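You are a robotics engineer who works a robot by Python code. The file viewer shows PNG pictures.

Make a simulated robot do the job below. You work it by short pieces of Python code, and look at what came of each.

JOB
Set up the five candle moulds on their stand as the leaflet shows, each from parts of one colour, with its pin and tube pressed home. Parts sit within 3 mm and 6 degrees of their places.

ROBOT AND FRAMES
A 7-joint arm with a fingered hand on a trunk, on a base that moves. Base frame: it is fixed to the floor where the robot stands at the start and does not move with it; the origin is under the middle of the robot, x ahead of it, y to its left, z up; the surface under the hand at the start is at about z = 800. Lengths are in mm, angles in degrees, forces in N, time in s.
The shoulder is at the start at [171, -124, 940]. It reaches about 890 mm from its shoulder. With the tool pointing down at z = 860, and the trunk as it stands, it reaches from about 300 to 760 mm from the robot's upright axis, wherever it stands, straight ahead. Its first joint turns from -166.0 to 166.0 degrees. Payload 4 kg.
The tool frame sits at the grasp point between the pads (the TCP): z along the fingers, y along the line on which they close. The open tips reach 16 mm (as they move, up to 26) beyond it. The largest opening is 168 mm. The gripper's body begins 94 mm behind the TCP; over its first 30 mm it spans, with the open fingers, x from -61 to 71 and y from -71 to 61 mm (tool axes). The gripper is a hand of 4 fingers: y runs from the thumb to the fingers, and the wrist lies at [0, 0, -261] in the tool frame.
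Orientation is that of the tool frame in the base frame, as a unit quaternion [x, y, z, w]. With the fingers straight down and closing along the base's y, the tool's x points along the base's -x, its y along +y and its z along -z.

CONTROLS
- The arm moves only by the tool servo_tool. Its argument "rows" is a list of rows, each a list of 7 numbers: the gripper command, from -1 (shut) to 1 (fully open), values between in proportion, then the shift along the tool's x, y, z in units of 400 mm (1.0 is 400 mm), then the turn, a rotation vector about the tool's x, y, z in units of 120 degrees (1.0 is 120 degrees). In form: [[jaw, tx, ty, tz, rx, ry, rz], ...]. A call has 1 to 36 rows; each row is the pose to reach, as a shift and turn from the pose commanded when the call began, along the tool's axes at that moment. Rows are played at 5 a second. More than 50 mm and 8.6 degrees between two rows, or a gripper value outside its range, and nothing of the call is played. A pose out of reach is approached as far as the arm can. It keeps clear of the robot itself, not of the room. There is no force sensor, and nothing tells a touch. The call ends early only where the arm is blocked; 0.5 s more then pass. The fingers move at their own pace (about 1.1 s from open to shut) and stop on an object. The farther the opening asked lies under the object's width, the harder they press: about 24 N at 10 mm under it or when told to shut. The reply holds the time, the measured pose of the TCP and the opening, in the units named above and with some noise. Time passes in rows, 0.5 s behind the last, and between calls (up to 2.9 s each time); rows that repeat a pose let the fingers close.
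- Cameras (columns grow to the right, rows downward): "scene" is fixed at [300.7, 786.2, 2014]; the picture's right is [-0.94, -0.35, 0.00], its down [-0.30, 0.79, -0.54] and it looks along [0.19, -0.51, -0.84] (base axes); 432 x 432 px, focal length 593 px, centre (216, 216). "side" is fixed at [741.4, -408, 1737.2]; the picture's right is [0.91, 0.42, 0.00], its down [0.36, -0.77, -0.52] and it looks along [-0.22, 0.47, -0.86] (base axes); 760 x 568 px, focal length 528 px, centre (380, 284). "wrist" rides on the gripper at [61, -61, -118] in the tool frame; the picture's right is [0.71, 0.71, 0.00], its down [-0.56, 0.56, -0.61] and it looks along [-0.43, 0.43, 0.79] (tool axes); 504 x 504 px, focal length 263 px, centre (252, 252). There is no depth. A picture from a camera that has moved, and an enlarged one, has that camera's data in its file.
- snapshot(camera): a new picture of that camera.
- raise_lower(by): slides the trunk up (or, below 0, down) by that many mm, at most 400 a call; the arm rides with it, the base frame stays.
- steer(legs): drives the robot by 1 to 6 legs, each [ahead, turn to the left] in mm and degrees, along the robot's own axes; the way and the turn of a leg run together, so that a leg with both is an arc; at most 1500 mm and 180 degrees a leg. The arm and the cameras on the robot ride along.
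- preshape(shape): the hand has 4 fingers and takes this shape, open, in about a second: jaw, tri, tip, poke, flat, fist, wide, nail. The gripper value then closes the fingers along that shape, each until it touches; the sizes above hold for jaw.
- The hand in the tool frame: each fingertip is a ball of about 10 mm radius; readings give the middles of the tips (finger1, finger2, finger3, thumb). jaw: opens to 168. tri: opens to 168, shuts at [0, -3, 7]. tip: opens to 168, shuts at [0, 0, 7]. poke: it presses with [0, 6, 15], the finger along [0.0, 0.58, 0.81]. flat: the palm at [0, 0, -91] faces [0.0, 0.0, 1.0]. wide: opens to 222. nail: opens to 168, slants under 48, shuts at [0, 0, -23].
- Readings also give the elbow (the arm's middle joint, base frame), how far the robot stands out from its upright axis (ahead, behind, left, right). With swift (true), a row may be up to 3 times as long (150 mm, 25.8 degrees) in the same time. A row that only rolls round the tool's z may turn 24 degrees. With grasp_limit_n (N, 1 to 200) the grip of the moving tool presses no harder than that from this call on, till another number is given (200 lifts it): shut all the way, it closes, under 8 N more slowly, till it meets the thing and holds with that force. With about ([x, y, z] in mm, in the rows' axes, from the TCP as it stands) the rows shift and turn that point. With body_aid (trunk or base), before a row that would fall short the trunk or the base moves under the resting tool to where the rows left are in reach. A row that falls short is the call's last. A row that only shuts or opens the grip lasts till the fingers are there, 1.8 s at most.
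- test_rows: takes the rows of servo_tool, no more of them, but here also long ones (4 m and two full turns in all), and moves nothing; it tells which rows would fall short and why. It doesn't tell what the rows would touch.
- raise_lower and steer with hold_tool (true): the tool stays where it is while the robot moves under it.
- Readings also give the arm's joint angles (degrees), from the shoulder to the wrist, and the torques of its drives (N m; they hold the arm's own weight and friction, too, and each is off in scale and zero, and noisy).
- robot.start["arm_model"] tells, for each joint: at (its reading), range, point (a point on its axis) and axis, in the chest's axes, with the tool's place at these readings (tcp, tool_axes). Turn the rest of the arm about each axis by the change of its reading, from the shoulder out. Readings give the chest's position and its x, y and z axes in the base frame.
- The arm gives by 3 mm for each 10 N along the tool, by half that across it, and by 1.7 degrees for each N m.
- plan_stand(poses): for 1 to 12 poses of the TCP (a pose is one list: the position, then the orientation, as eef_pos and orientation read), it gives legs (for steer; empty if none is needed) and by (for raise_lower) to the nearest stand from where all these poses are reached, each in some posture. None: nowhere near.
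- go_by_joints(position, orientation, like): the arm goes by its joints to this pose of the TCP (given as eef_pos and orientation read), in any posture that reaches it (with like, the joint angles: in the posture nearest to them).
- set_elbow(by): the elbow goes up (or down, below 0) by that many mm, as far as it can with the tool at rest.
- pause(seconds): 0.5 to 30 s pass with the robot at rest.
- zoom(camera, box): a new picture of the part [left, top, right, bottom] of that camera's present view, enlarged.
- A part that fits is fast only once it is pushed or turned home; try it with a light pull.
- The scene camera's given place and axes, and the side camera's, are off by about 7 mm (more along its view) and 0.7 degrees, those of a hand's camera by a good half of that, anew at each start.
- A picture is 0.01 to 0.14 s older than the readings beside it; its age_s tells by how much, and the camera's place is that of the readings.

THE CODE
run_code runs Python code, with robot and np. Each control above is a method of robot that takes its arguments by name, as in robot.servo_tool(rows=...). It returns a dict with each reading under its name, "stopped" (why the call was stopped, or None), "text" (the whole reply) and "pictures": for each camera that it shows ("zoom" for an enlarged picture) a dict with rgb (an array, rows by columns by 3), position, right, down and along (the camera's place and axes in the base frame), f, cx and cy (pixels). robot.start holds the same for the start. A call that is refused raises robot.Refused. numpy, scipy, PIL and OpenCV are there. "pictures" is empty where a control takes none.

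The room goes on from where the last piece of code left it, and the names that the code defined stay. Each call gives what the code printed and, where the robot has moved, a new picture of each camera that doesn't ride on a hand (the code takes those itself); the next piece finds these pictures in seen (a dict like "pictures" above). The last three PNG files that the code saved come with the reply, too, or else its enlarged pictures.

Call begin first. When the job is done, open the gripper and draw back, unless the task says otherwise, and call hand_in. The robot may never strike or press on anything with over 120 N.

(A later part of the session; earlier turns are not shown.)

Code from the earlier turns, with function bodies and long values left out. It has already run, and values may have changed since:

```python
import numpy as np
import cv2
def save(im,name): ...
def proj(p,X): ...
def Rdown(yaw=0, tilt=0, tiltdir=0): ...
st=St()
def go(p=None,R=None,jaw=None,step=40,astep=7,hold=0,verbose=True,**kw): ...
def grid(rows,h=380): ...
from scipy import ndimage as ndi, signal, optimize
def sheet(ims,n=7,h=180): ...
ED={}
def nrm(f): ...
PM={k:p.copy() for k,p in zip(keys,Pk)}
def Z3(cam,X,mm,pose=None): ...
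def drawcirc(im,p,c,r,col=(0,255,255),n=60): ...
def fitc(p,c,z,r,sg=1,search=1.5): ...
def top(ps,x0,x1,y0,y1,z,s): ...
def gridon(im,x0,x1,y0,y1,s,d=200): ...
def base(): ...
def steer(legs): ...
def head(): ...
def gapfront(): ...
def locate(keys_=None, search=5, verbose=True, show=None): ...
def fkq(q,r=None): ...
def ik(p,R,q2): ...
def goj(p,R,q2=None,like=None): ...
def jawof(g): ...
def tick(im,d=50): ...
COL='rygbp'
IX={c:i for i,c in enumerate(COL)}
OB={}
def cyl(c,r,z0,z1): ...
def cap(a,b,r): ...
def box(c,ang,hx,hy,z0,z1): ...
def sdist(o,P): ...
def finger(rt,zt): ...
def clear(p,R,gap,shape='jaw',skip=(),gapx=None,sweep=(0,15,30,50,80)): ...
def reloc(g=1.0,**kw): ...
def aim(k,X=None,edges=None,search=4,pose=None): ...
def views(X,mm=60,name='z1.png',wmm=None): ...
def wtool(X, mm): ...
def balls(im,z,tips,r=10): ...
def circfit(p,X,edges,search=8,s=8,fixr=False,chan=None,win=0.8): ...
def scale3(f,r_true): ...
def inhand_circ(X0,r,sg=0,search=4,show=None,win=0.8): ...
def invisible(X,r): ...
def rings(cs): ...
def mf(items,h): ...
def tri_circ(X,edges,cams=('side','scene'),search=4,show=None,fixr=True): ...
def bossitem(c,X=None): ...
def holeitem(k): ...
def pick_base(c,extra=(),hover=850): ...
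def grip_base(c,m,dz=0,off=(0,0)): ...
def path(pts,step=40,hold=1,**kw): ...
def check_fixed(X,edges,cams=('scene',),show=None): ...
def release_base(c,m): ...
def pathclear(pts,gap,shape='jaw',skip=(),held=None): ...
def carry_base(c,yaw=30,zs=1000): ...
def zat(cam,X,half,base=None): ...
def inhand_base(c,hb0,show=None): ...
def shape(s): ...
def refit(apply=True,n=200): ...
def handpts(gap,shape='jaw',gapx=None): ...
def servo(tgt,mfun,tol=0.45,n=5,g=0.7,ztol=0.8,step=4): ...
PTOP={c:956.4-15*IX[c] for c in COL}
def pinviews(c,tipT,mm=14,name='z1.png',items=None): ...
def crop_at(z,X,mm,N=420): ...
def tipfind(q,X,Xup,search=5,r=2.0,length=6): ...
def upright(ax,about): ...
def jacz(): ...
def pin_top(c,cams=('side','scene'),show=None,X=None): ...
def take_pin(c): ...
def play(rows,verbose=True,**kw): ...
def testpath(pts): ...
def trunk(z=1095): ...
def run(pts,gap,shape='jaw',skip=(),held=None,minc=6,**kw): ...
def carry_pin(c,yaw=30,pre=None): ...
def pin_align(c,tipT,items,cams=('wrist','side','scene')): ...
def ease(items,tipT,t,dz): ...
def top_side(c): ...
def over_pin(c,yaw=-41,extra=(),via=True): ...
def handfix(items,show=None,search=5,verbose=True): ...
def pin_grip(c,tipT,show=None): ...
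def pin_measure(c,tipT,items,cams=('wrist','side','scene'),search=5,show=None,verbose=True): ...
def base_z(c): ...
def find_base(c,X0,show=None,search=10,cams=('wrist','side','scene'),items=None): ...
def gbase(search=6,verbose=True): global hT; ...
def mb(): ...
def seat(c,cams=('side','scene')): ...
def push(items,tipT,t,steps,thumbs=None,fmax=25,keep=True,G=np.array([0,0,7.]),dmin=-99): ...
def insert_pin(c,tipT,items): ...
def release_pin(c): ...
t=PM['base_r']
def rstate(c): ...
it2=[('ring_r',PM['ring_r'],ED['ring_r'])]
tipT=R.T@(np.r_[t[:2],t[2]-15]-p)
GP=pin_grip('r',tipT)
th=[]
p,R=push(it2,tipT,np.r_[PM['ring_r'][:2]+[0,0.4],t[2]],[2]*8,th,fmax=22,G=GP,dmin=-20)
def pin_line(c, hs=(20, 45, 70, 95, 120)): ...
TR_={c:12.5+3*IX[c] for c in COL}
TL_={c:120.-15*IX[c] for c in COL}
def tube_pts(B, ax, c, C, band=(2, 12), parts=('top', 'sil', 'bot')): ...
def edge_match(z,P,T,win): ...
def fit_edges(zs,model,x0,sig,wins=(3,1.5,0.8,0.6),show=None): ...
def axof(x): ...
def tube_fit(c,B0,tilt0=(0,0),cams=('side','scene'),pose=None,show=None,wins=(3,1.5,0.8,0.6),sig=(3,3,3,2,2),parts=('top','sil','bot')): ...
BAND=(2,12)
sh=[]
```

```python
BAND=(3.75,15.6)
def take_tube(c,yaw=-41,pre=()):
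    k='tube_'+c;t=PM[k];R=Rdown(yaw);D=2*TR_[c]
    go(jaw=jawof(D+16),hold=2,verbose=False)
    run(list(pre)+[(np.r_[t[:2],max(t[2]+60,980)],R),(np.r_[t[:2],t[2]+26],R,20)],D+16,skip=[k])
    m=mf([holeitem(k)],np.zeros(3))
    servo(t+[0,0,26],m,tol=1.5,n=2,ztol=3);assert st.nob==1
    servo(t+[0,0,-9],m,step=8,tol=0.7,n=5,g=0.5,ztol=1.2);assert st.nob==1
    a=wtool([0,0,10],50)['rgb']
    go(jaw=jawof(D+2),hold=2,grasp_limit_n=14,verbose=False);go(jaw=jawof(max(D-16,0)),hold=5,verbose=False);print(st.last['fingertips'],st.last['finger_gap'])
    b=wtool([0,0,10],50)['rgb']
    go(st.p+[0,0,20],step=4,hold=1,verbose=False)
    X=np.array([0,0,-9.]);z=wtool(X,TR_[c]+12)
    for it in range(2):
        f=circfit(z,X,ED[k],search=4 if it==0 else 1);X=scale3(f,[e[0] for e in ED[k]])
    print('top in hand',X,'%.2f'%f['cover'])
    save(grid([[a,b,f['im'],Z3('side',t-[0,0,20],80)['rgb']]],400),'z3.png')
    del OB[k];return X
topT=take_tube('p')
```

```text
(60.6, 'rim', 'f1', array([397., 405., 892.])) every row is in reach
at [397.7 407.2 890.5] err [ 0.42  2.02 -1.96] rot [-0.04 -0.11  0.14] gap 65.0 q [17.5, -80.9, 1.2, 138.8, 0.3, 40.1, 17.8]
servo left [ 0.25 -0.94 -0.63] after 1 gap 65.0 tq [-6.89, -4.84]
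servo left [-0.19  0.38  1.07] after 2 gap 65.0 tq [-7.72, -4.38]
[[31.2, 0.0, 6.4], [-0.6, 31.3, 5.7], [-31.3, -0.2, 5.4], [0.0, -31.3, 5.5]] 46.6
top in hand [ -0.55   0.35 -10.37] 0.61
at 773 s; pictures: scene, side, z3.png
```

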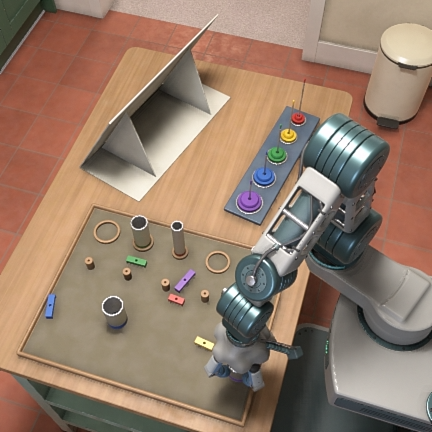

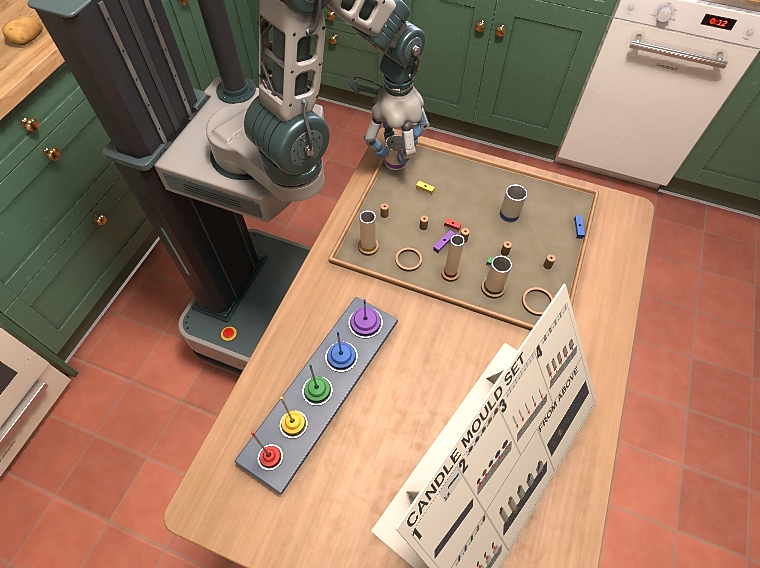

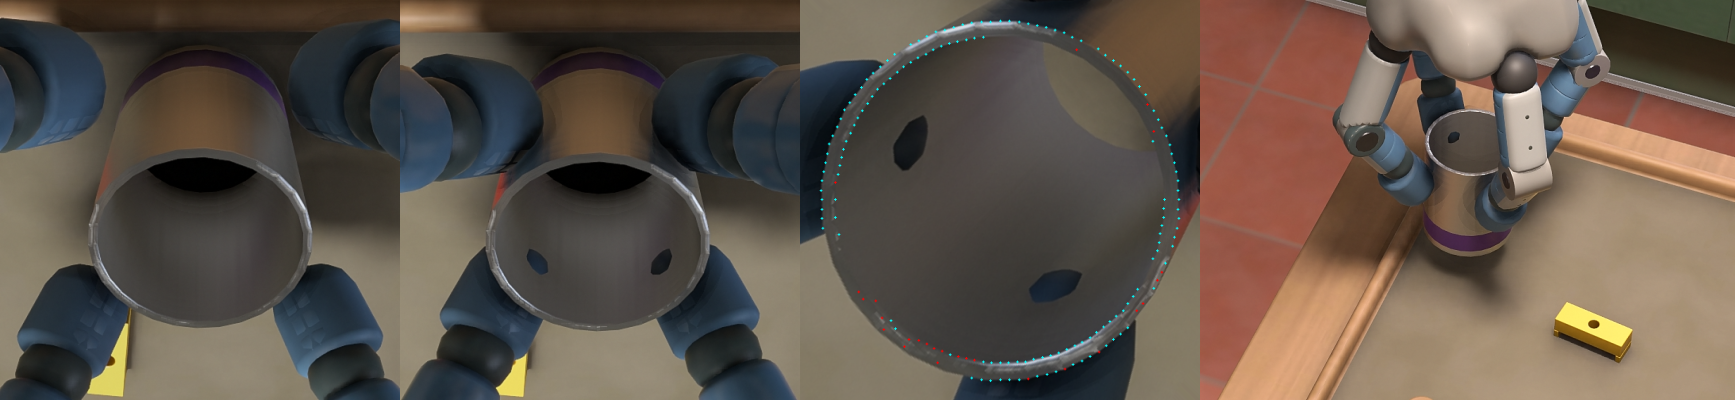

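```python
def held_tube(c,topT):
    n=12;return (np.stack([np.zeros(n),np.zeros(n),np.linspace(topT[2]+TR_[c],topT[2]+TL_[c]-TR_[c]*0.4,n)],1),TR_[c]*1.15)
def tube_measure(c,items,botT,axT,show=None,cams=('wrist','side','scene'),wins=(2,1.2,0.7),verbose=True):
    p,R=handfix(items,verbose=False);st.true=(p,R);ax=R@axT
    x,inl=tube_fit(c,p+R@botT,np.degrees(ax[:2]/ax[2]),cams,(p,R),show,wins)
    botT=R.T@(x[:3]-p);axT=R.T@axof(x)
    if verbose: print('tube bottom off',x[:3]-PM['base_'+c],'lean',x[3:],'tool',botT,inl,'n',st.nob)
    return x,botT,axT
c='p';t=PM['base_p'];yaw=33;zc=PTOP[c]+14+12+TL_[c]+topT[2]
pts=[([st.p[0],st.p[1],960],st.R,20),([500,300,1000],Rdown(-20)),([535,170,1000],Rdown(0)),(np.r_[t[:2]+[10,20],1000],Rdown(yaw)),(np.r_[t[:2],zc],Rdown(yaw),15)]
run(pts,47,held=held_tube(c,topT),skip=['sp_'+c],minc=8)
items=[holeitem('base_b'),('ring_b',PM['ring_b'],ED['ring_b']),('ring_p',PM['ring_p'],ED['ring_p'])]
sh=[];x,botT,axT=tube_measure(c,items,topT+[0,0,TL_[c]],np.array([0,0,-1.]),sh,wins=(3,2,1.2,0.7))
save(grid([sh],560),'z1.png');sh=[];handfix(items,sh);save(sheet(sh,4,300),'z2.png')
```

```text
(18.3, 'rim', 'held', array([398., 404., 888.])) every row is in reach
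at [515.2   4.2 971.1] err [-2.67  0.86 -0.93] rot [-0.22 -0.07 -0.12] gap 45.9 q [72.1, -58.8, 4.4, 115.7, 0.5, 59.9, -132.8]
tube bottom off [-0.97  0.67 85.05] lean [-0.1   0.85] tool [-0.37 -0.48 49.95] [149, 138, 124] n 3
handfix ['base_b', 'ring_b', 'ring_p'] true-cmd [-1.64  1.07 -0.87] true-meas [ 1.03  0.21  0.06  0.   -0.04 -0.03] res [ 0.4  0.4  0.5 -0.3 -0.8  0.5 -0.4  1.5]
at 780 s; pictures: scene, side, z1.png, z2.png
```

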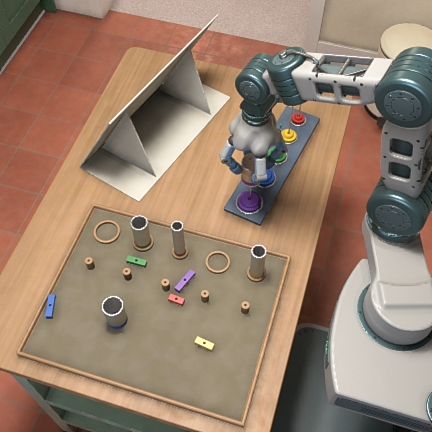

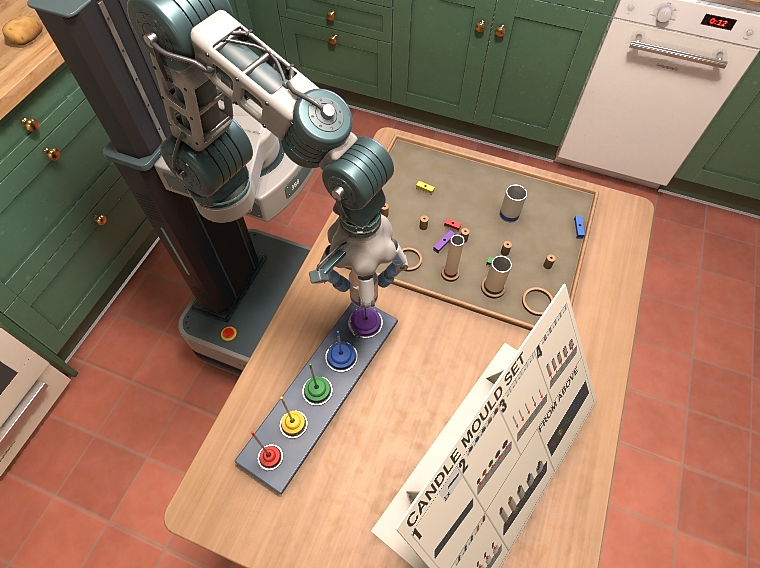

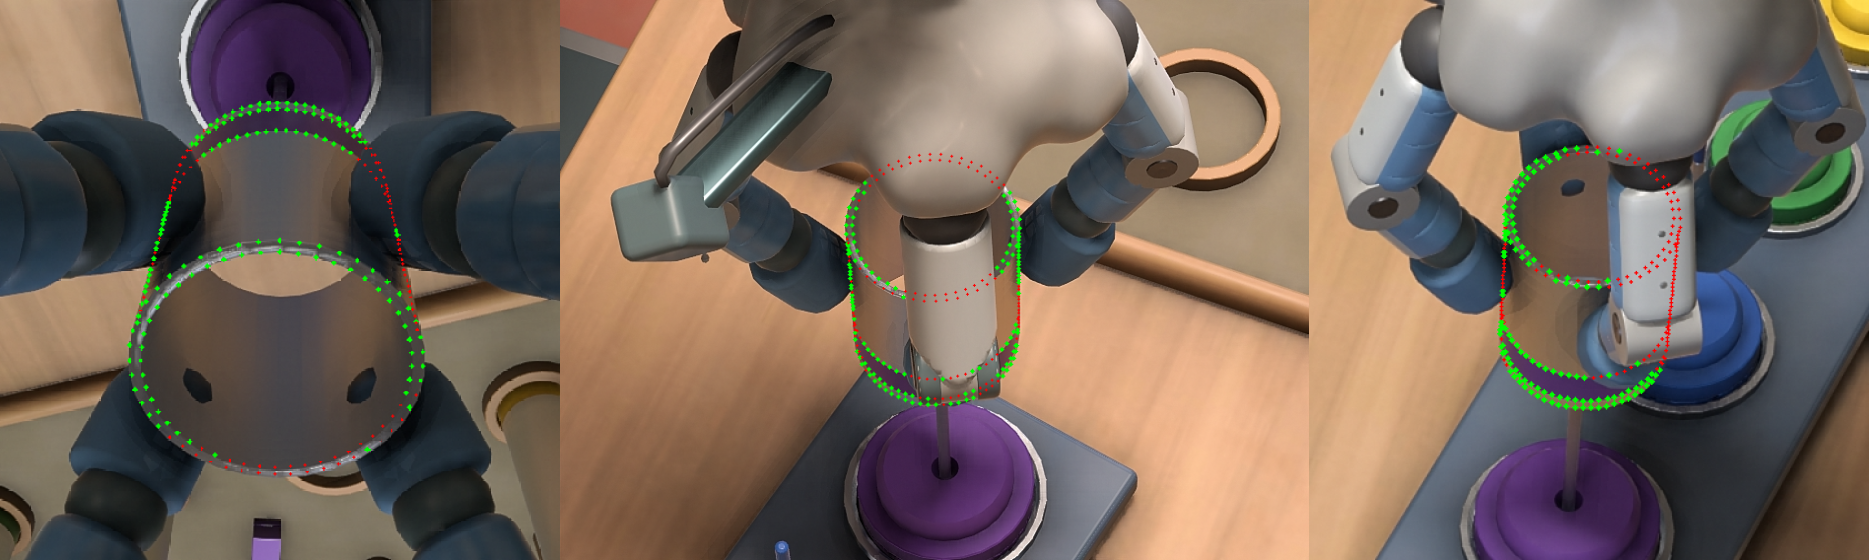

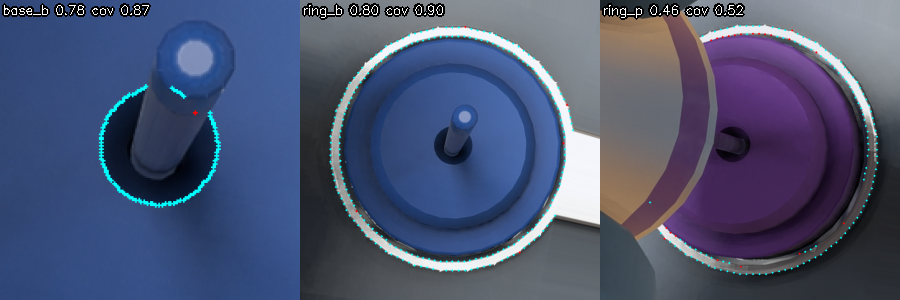

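```python
class TB: pass
def tube_align(c,items,botT,axT):
    t=PM['base_'+c];TB.bot,TB.ax=botT,axT
    def mm_(v=False):
        x,TB.bot,TB.ax=tube_measure(c,items,TB.bot,TB.ax,verbose=v);TB.x=x;return x[:3]
    X=mm_()
    if np.hypot(*TB.x[3:])>0.6: upright(axof(TB.x),TB.bot);X=mm_()
    if X[2]>PTOP[c]+14: 
        servo(np.r_[t[:2],X[2]],mm_,tol=1.5,n=2,ztol=3,g=0.6);assert np.hypot(*(TB.x[:2]-t[:2]))<3.5
    go(st.p+[0,0,t[2]+18-TB.x[2]],step=12,hold=1,verbose=False);X=mm_(True)
    if np.hypot(*TB.x[3:])>0.6: upright(axof(TB.x),TB.bot)
    servo(t+[0,0,9],mm_,tol=1.0,n=3,g=0.5,ztol=1.5);servo(t+[0,0,3],mm_,tol=0.8,n=4,g=0.4,ztol=1.2)
    sh=[];x,TB.bot,TB.ax=tube_measure(c,items,TB.bot,TB.ax,sh);save(grid([sh],480),'z3.png');TB.x=x
    assert np.hypot(*(x[:2]-t[:2]))<1.8
def tube_push(c,items,steps,fmax=25,slipmax=5):
    t=PM['base_'+c];p,R=st.true;tq0=np.array(st.last['joint torques'][2:4]);e0=p[2]-st.p[2];jz=jacz();b0=TB.bot[2];st.Fmax=0;x=TB.x
    for dz in steps:
        e=t[:2]-(x[:2]+axof(x)[:2]*TL_[c]*0.8);e=np.where(np.abs(e)>0.7,0.4*e,0)
        go(st.p+np.r_[e,-dz],step=1.5,hold=1,verbose=False)
        sh=[];x,TB.bot,TB.ax=tube_measure(c,items,TB.bot,TB.ax,sh,verbose=False);TB.x=x
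        F=-(np.array(st.last['joint torques'][2:4])-tq0)/jz;st.lag=st.true[0][2]-st.p[2]-e0;st.Fmax=max(st.Fmax,F.mean())
        print('bottom',x[:3]-t,'lean',x[3:],'slip %.1f'%(b0-TB.bot[2]),'lag %.1f'%st.lag,'F',F.round(1))
        if F.mean()>fmax or b0-TB.bot[2]>slipmax: break
    save(grid([sh],480),'z1.png')
items=[holeitem('base_b'),('ring_b',PM['ring_b'],ED['ring_b'])]
tube_align('p',items,botT,axT)
go(hold=2,grasp_limit_n=28,jaw=jawof(2*TR_['p']-20),verbose=False)
tube_push('p',items,[3,3,3,2,2,2,2,2,2,2,2,2,2,2],fmax=24)
```

```text
servo left [ 0.04  0.07 -0.01] after 0 gap 45.9 tq [-9.47, -5.78]
tube bottom off [ 0.43  0.61 18.02] lean [-0.31 -0.2 ] tool [-0.44 -0.51 50.01] [144, 133, 112] n 2
servo left [-0.64 -0.3  -0.72] after 1 gap 45.7 tq [-10.12, -5.22]
servo left [0.73 0.12 0.29] after 1 gap 46.1 tq [-10.13, -5.07]
tube bottom off [-0.73 -0.12  2.71] lean [ 0.55 -0.48] tool [-0.05 -0.16 49.63] [155, 132, 114] n 2
bottom [-0.71  0.43 -0.34] lean [ 0.25 -0.18] slip 0.2 lag -0.3 F [-0.7  1.1]
bottom [-0.26  0.33 -2.86] lean [ 0.16 -0.14] slip 0.3 lag 0.2 F [-1.5  2.3]
bottom [-0.27  0.15 -5.4 ] lean [ 0.13 -0.18] slip 0.3 lag 0.6 F [0.6 0.8]
bottom [-0.34 -0.15 -8.17] lean [ 0.2  -0.14] slip 0.5 lag -0.4 F [-0.4  0.9]
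bottom [ 0.28 -0.09 -8.1 ] lean [-0.24  0.26] slip 0.5 lag 1.7 F [1.5 5.3]
bottom [ 0.25 -0.07 -8.2 ] lean [-0.23  0.31] slip 0.8 lag 3.3 F [7.1 6.8]
bottom [ 0.27 -0.08 -8.13] lean [-0.21  0.2 ] slip 0.9 lag 5.3 F [12.2  9.6]
bottom [ 0.36 -0.08 -8.17] lean [-0.33  0.4 ] slip 1.3 lag 6.8 F [18.3 18.3]
bottom [ 0.4  -0.16 -7.96] lean [-0.23  0.34] slip 1.7 lag 8.7 F [20.2 18.9]
bottom [ 0.48 -0.12 -8.02] lean [-0.25  0.46] slip 2.0 lag 10.3 F [25.1 24.3]
at 798 s; pictures: scene, side, z3.png, z1.png
```

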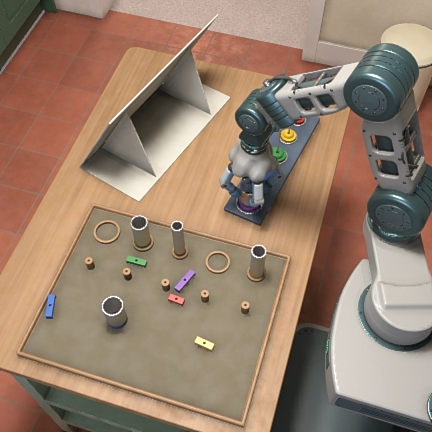

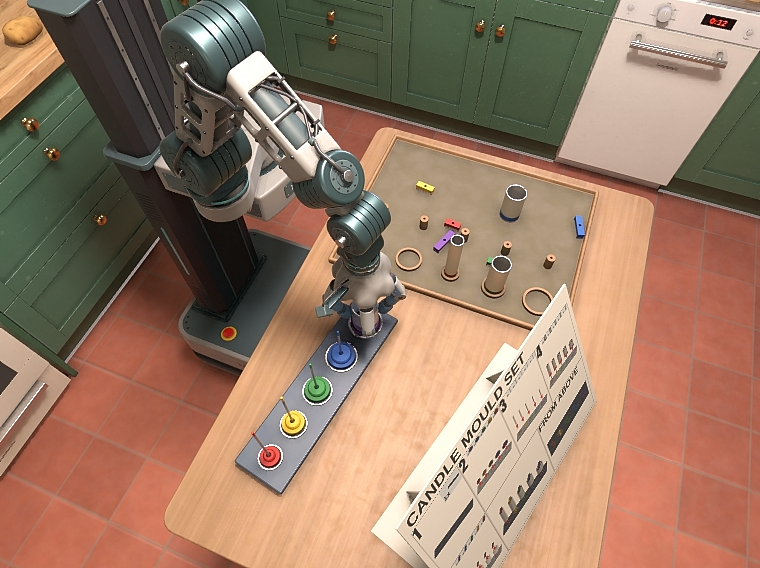

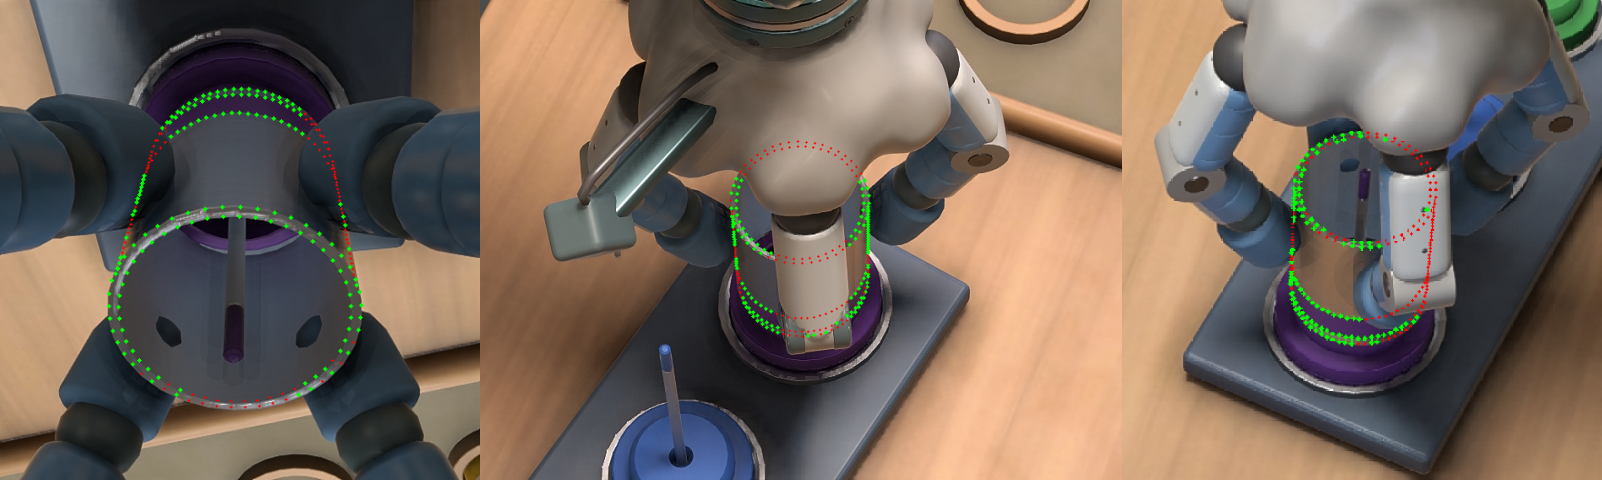

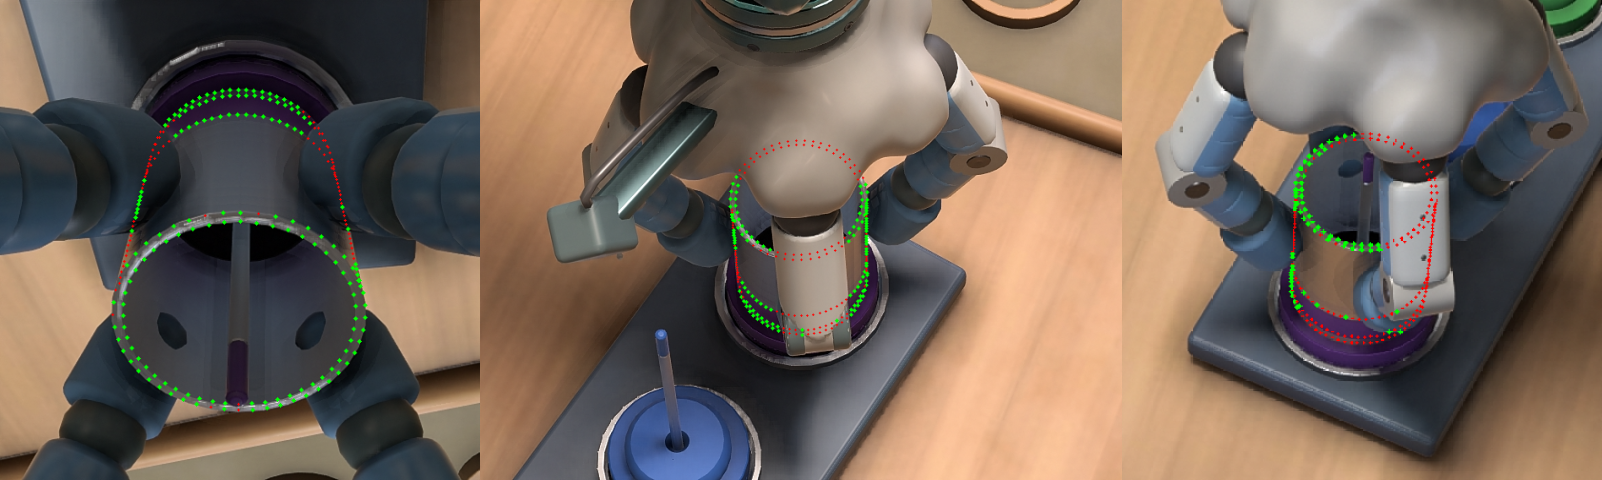

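```python
sh=[]
for c_ in 'ry':
  for h in (8,9,10):
    for cam in ('side','scene'):
        X=PM['base_'+c_]-[0,0,h];z=Z3(cam,X,30);f=circfit(z,X,[(17.2+3*IX[c_],0)],search=0.3,win=0.7)
        print(c_,h,cam,(f['X']-X)[:2],f['r'],'%.2f'%f['cover'])
X=PM['base_y']
for cam in ('side','scene'):
    z=crop_at(Z3(cam,X,30),X-[0,0,8],27,800);im=z['rgb'].copy()
    drawcirc(im,z,X-[0,0,8],20.3,(0,0,255));drawcirc(im,z,X-[0,0,10],20.3,(255,0,0));drawcirc(im,z,X-[0,0,8],13.7,(0,0,255));drawcirc(im,z,X-[0,0,10],13.7,(255,0,0));sh.append(im)
save(np.hstack(sh),'z1.png')
```

```text
r 8 side [ 0.06 -0.01] [17.03] 0.78
r 8 scene [-0.35  0.73] [16.71] 0.29
r 9 side [-0.23  0.13] [17.05] 0.79
r 9 scene [ 0.1 -0.5] [17.12] 0.28
r 10 side [-0.5   0.24] [17.06] 0.79
r 10 scene [ 0.84 -0.75] [17.25] 0.18
y 8 side [ 0.01 -0.  ] [20.05] 0.74
y 8 scene [-0.03  0.38] [20.08] 0.92
y 9 side [-0.26  0.2 ] [20.06] 0.76
y 9 scene [ 0.13 -0.46] [20.1] 0.89
y 10 side [-0.54  0.4 ] [20.09] 0.75
y 10 scene [ 0.3  -1.31] [20.12] 0.93
at 798 s; pictures: z1.png
```

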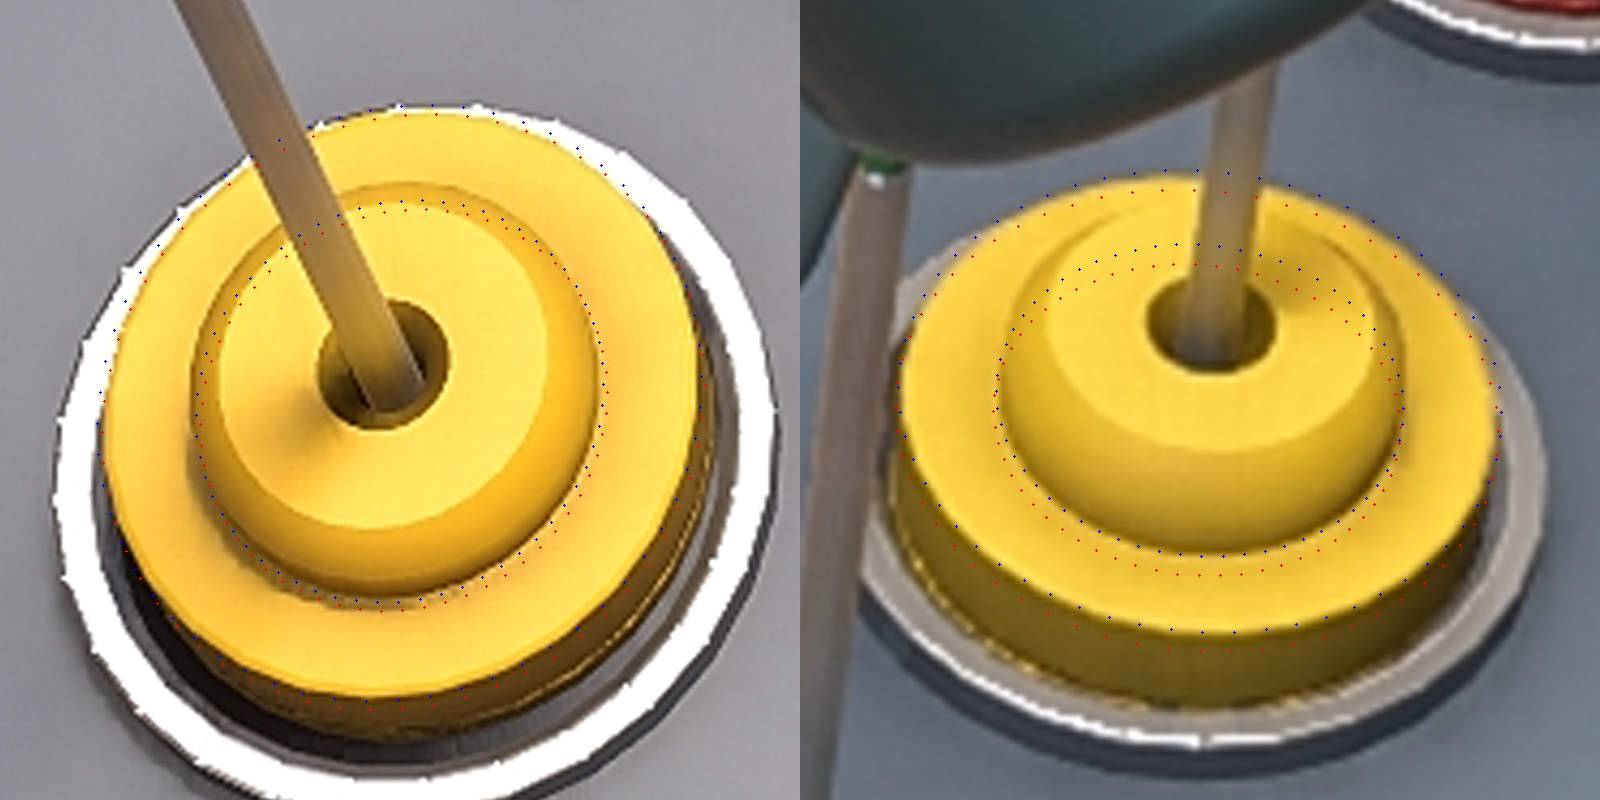

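```python
import inspect
c='p';items=[holeitem('base_b'),('ring_b',PM['ring_b'],ED['ring_b'])]
try:
    print(items[0][:2])
except Exception as e: print(e)
p0=st.true[0].copy();e0=p0[2]-st.p[2]-st.lag
for dz in [4,3,2]:
    go(st.p+[0,0,dz],step=1.5,hold=1,verbose=False)
    sh=[];x,TB.bot,TB.ax=tube_measure(c,items,TB.bot,TB.ax,sh,verbose=False);TB.x=x
    print('bottom',x[:3]-PM['base_'+c],'lean',x[3:],'lag %.1f'%(st.true[0][2]-st.p[2]-e0),st.last['joint torques'][2:4],TB.bot)
save(grid([sh],480),'z1.png')
```

```text
('base_b', array([508.84, -80.32, 836.05]))
bottom [ 0.47 -0.17 -7.83] lean [-0.3   0.37] lag 6.8 [-5.18, -1.65] [-0.16 -0.96 48.  ]
bottom [ 0.45 -0.15 -7.9 ] lean [-0.37  0.44] lag 3.9 [-6.64, -2.11] [-0.13 -0.99 48.13]
bottom [ 0.2  -0.03 -7.93] lean [-0.35  0.34] lag 2.2 [-8.77, -3.34] [-0.31 -1.   48.5 ]
at 801 s; pictures: scene, side, z1.png
```

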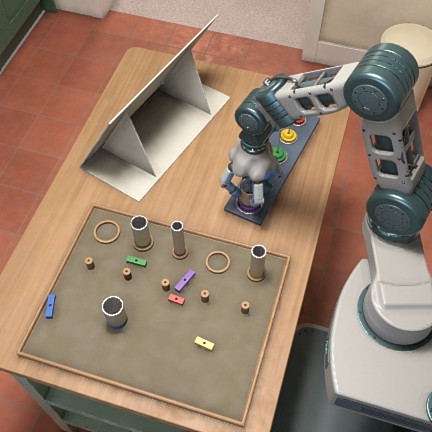

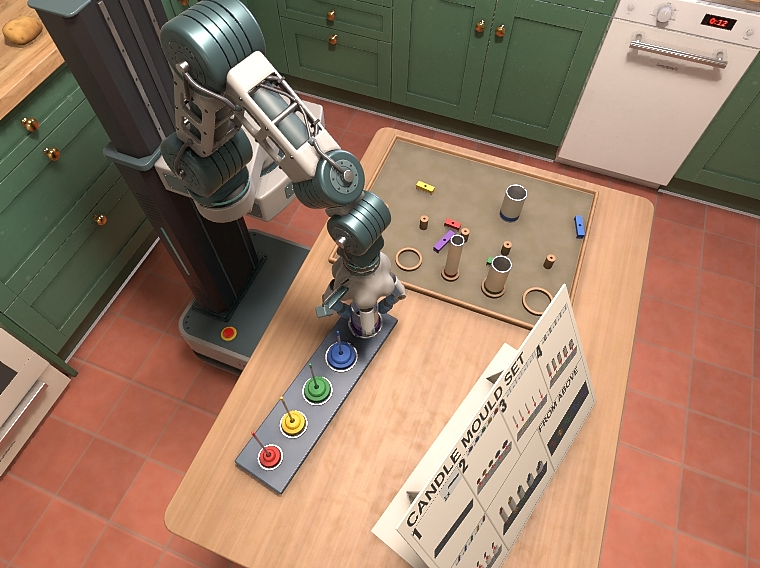

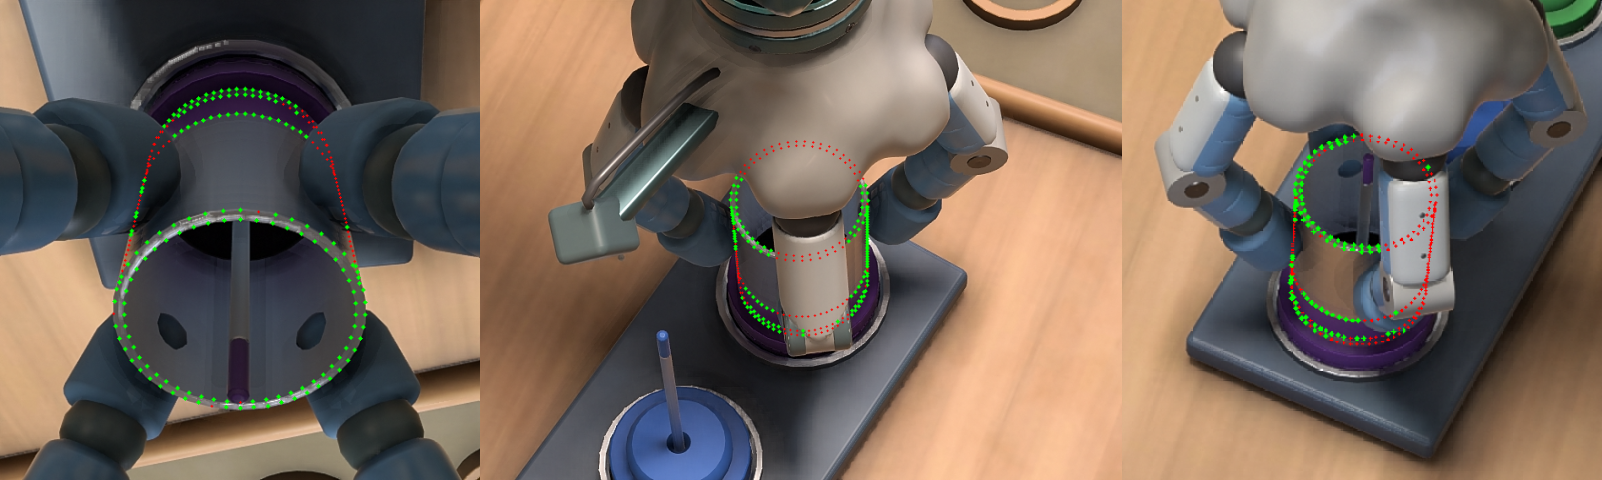

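```python
def pull_test(c,items,up=1.8):
    a=wtool([0,0,TB.bot[2]*0.3],45)['rgb'];sa=Z3('side',PM['base_'+c]+[0,0,-5],40)['rgb'];z0=TB.x[2]
    for i in range(8):
        go(st.p+[0,0,1.2],step=1.5,hold=1,verbose=False)
        x,TB.bot,TB.ax=tube_measure(c,items,TB.bot,TB.ax,verbose=False);TB.x=x
        print('bottom',x[:3]-PM['base_'+c],st.last['joint torques'][2:4],TB.bot)
        if x[2]-z0>up: break
    b=wtool([0,0,TB.bot[2]*0.3],45)['rgb'];sb=Z3('side',PM['base_'+c]+[0,0,-5],40)['rgb']
    save(grid([[a,b],[sa,sb]],600),'z1.png')
pull_test('p',items)
```

```text
bottom [-0.63 -0.11 -7.98] [-9.82, -4.04] [-0.5  -0.97 48.77]
bottom [-0.59 -0.15 -7.97] [-9.78, -4.24] [-0.48 -0.94 48.71]
bottom [-0.62 -1.22 -7.38] [-10.08, -5.27] [-0.45 -0.94 48.7 ]
bottom [-0.7  -0.67 -6.02] [-10.19, -5.13] [-0.42 -0.98 48.79]
at 804 s; pictures: scene, side, z1.png
```

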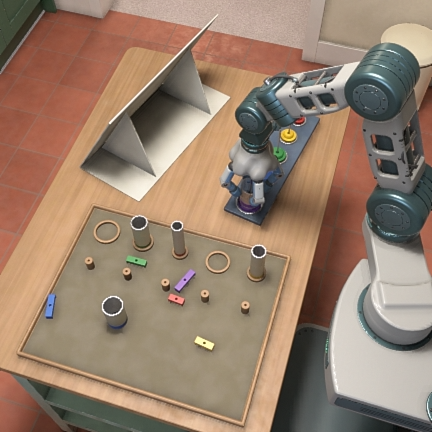

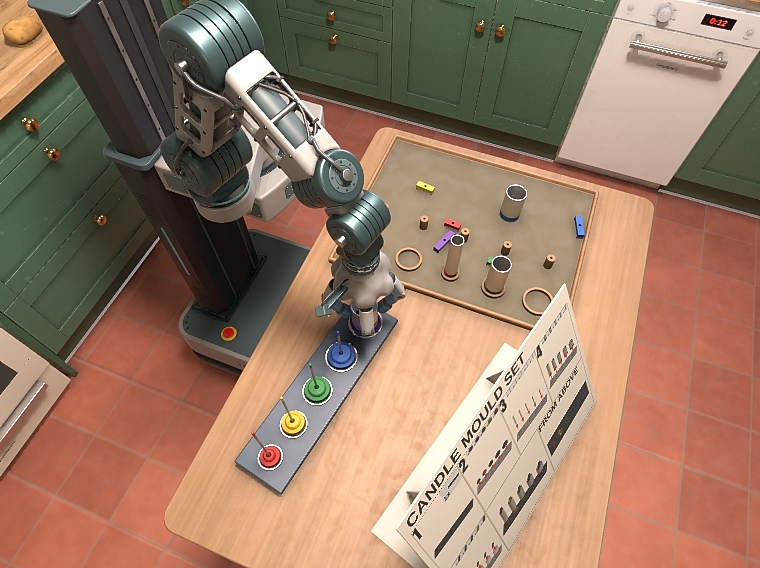

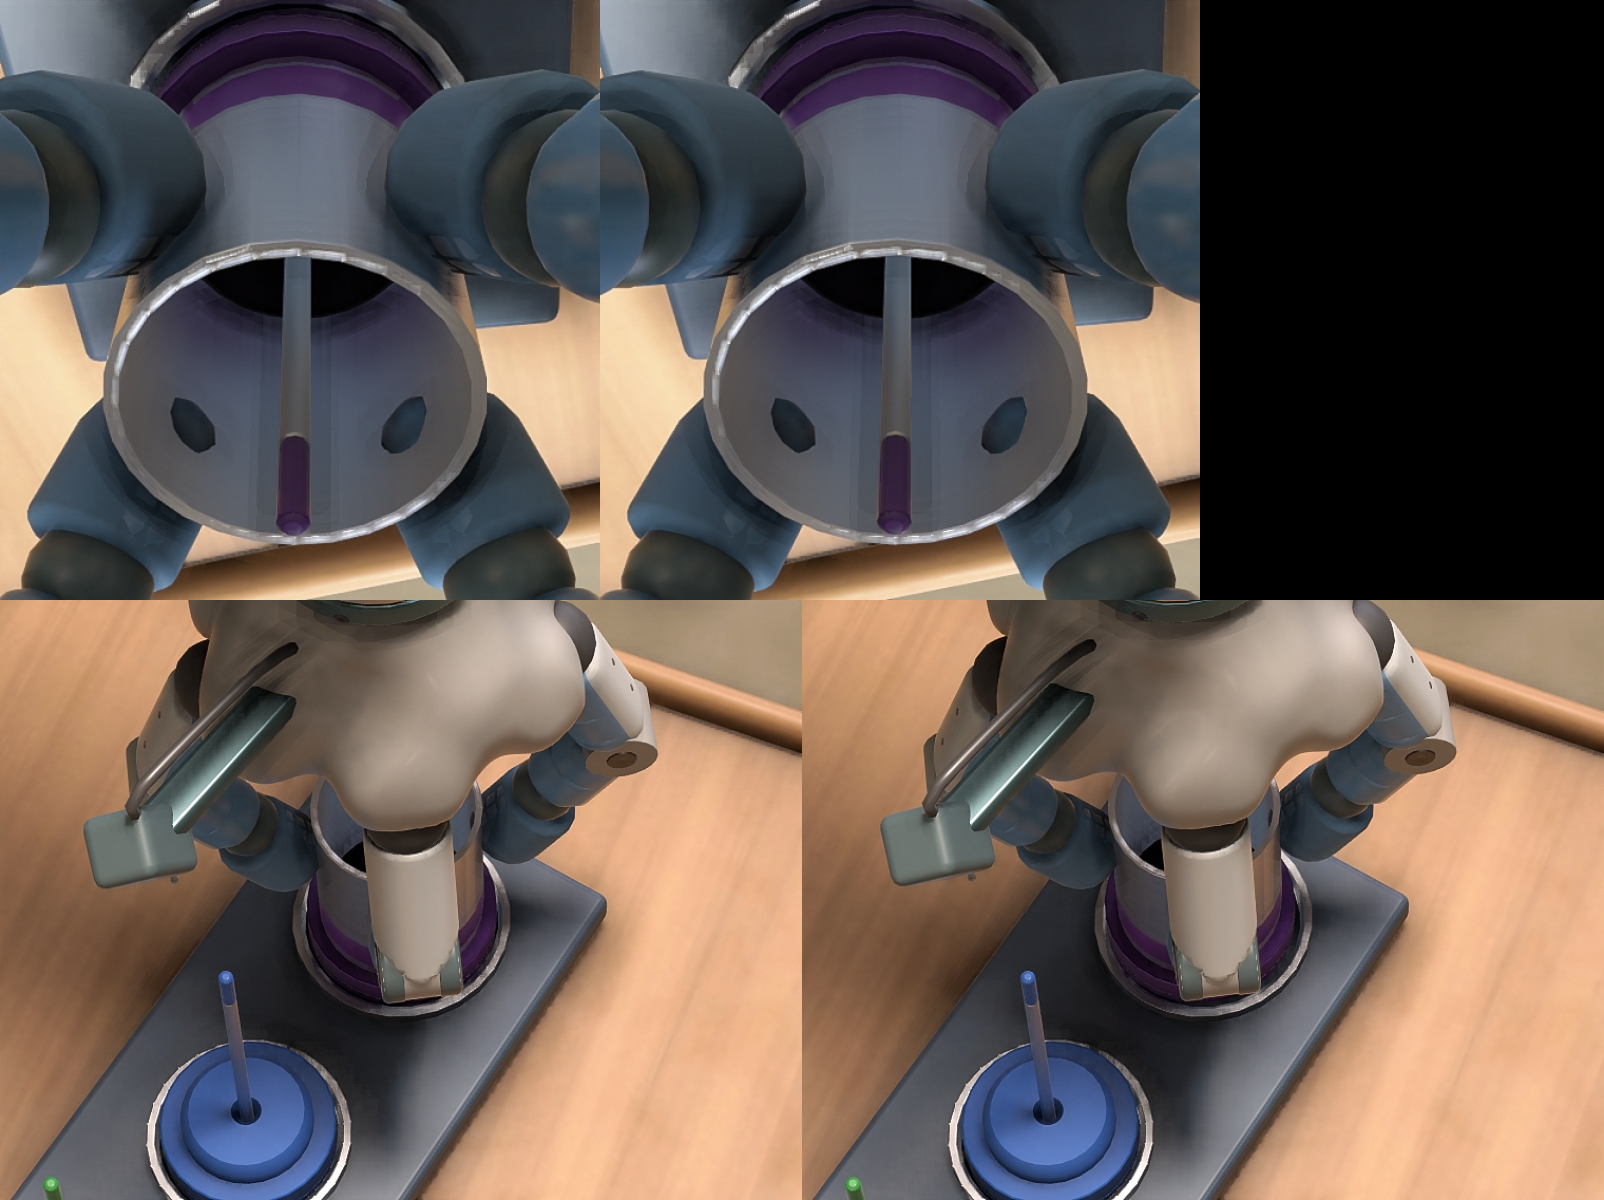

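```python
def set_down(c,items,zt=-8.0):
    t=PM['base_'+c];rc=PM['ring_'+c]
    for i in range(6):
        e=rc[:2]-TB.x[:2];e=np.where(np.abs(e)>0.5,0.4*e,0)
        go(st.p+np.r_[e,-1.3],step=1.5,hold=1,verbose=False)
        x,TB.bot,TB.ax=tube_measure(c,items,TB.bot,TB.ax,verbose=False);TB.x=x
        print('bottom',x[:3]-t,'ring off',x[:2]-rc[:2],st.last['joint torques'][2:4])
        if x[2]-t[2]<zt+0.35: break
def release_tube(c,ztop=None):
    D=2*TR_[c];t=PM['base_'+c]
    go(jaw=jawof(D-4),hold=1,grasp_limit_n=8,verbose=False);go(jaw=jawof(D+16),hold=4,verbose=False);print(st.last['fingertips'])
    OB['st_'+c]=[('cyl',t[:2].copy(),TR_[c]+0.3,828,828+TL_[c])]
    ztop=PTOP[c]+14+35 if ztop is None else ztop
    run([(np.r_[st.p[:2],ztop],st.R,12)],D+16,skip=['st_'+c,'sp_'+c,'sb_'+c,'ring_'+c],minc=2)
def check_tube(c,cams=('side','scene')):
    sh=[];x,inl=tube_fit(c,PM['base_'+c]+[0,0,-8],cams=cams,show=sh)
    print('tube',c,'bottom',x[:3]-PM['base_'+c],'ring off',x[:2]-PM['ring_'+c][:2],'lean',x[3:],inl);return x,sh
set_down('p',items)
release_tube('p')
x,sh=check_tube('p');save(grid([sh],480),'z1.png')
```

```text
bottom [-0.61 -0.79 -7.29] ring off [-0.67 -0.7 ] [-10.04, -4.61]
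bottom [ 0.29 -0.55 -7.71] ring off [ 0.23 -0.45] [-9.88, -4.77]
[[41.4, 0.2, 6.6], [0.9, 42.0, 6.5], [-42.2, -0.2, 7.6], [-0.4, -42.1, 7.3]]
(39.4, 'sp_b', 'th', array([518.,   3., 888.])) every row is in reach
at [516.1   3.3 944.2] err [-2.02  0.62 -1.2 ] rot [ 0.17  0.02 -0.37] gap 64.6 q [71.4, -56.3, 7.0, 118.4, -1.5, 54.9, -132.8]
tube p bottom [-0.36 -0.14 -8.39] ring off [-0.42 -0.05] lean [0.26 0.  ] [178, 172]
at 810 s; pictures: scene, side, z1.png
```

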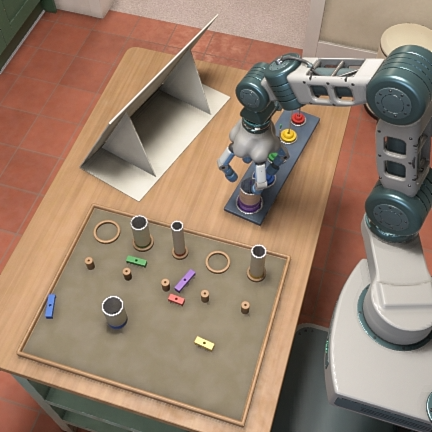

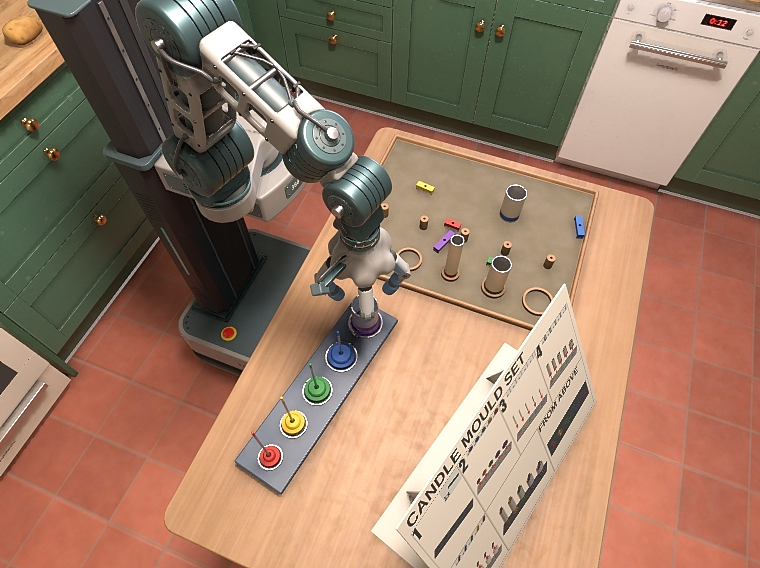

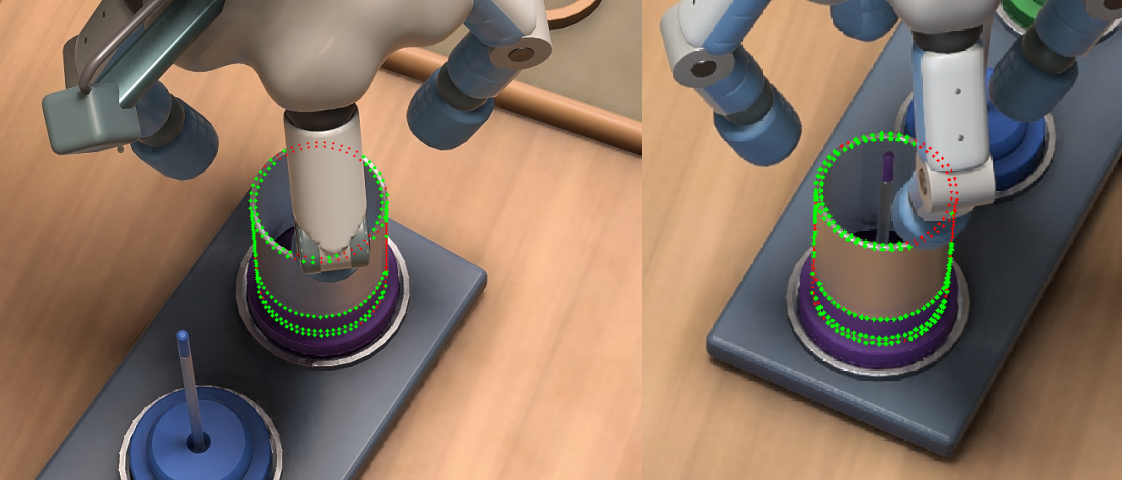

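```python
PM['base_p'][:2]=x[:2]
print(st.last.get('chest'), [k for k in st.last.keys()])
c='b'
topT=take_tube('b',pre=[(np.r_[518,3,990],Rdown(33)),(np.r_[560,170,1000],Rdown(-5))])
```

```text
None ['stopped', 'text', 'time', 'eef_pos', 'orientation', 'finger_gap', 'shape', 'fingertips', 'joint angles', 'joint torques', 'elbow', "joints allow a turn about the tool's z of", 'trunk travel left (down, up)', 'robot x, y, heading', 'stands out', 'chest position', 'chest axes', 'pictures']
(42.8, 'sp_p', 'f2', array([518.,   3., 954.])) every row is in reach
at [684.6 390.  905.5] err [-1.02  0.6  -1.88] rot [-0.25 -0.03  0.04] gap 59.7 q [21.5, -48.1, 36.2, 83.2, 0.3, 60.7, -18.9]
servo left [-0.35  0.09  0.01] after 1 gap 59.7 tq [-14.56, -5.83]
servo left [-0.47 -0.58 -1.92] after 4 gap 59.7 tq [-15.1, -5.91]
[[27.5, -0.8, 4.9], [-0.9, 28.4, 5.2], [-27.6, -0.1, 5.6], [-0.2, -29.0, 4.9]] 46.2
top in hand [-0.44 -0.43 -7.16] 0.62
at 827 s; pictures: scene, side, z3.png
```

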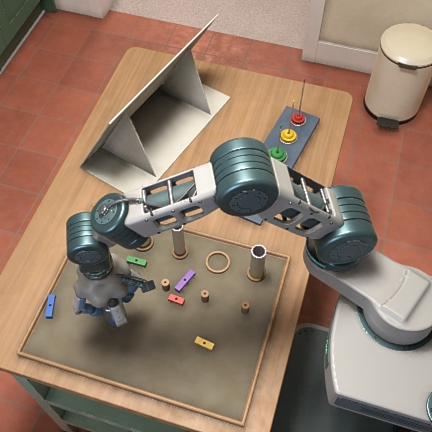

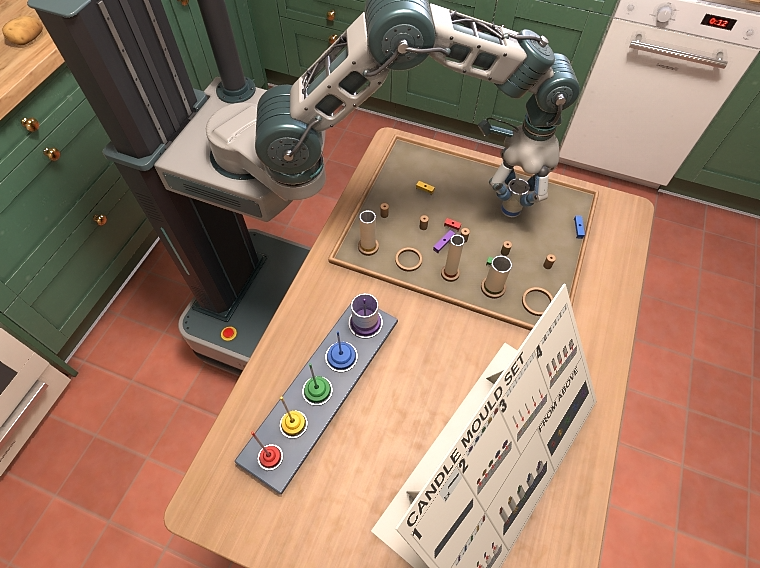

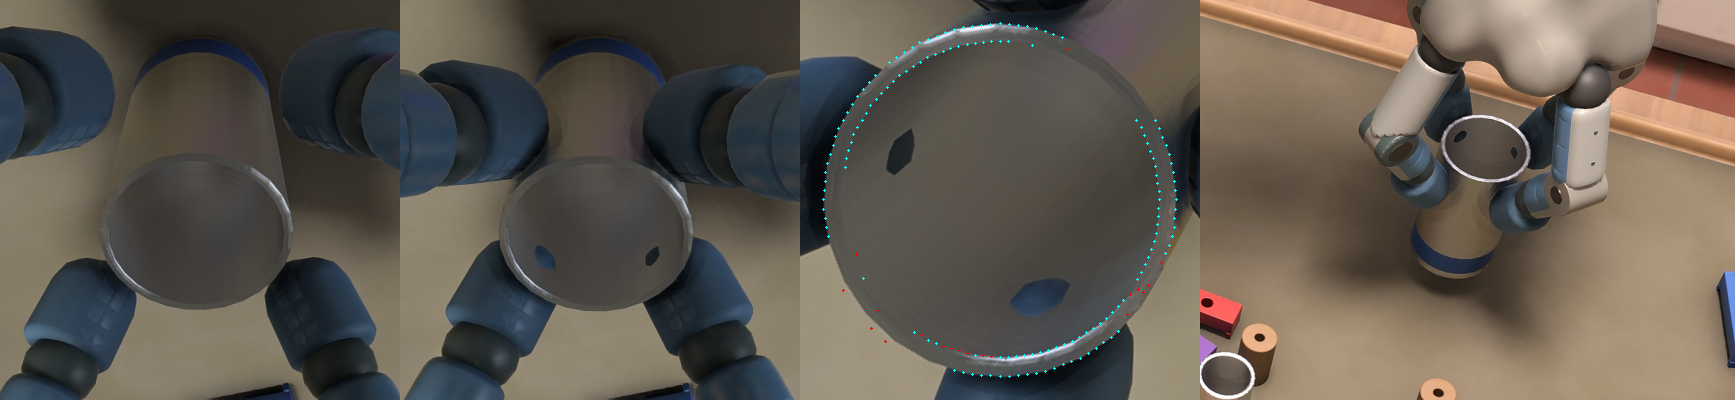

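```python
def carry_tube(c,topT,yaw=33,via=(535,170)):
    t=PM['base_'+c];zh=PTOP[c]+14+12+TL_[c]+topT[2];zc=max(zh,926.2+16+TL_[c]+topT[2]) if 'tube_r' in OB else zh
    H=held_tube(c,topT)
    pts=[(np.r_[st.p[:2],zc],st.R,25),(np.r_[via,zc],Rdown(0)),(np.r_[t[:2],zh],Rdown(yaw),30)]
    return pts,H
pts,H=carry_tube('b',topT);print(pts[-1][0])
run(pts,2*TR_[c],held=H,skip=['sp_b'])
items=[holeitem('base_g'),('ring_g',PM['ring_g'],ED['ring_g'])]
sh=[];x,botT,axT=tube_measure(c,items,topT+[0,0,TL_[c]],np.array([0,0,-1.]),sh,wins=(3,2,1.2,0.7));save(grid([sh],480),'z1.png')
```

```text
[ 508.84  -80.32 1005.24]
(12.5, 'sp_p', 'held', array([ 518.,    6., 1007.])) every row is in reach
at [ 506.5  -79.2 1003.2] err [-2.34  1.12 -2.04] rot [ 0.03 -0.11 -0.48] gap 46.2 q [75.9, -48.9, 7.0, 105.7, -0.5, 67.2, -145.4]
tube bottom off [-0.12  0.13 98.57] lean [0.02 0.32] tool [ 0.31 -1.23 67.07] [191, 116, 148] n 2
at 833 s; pictures: scene, side, z1.png
```

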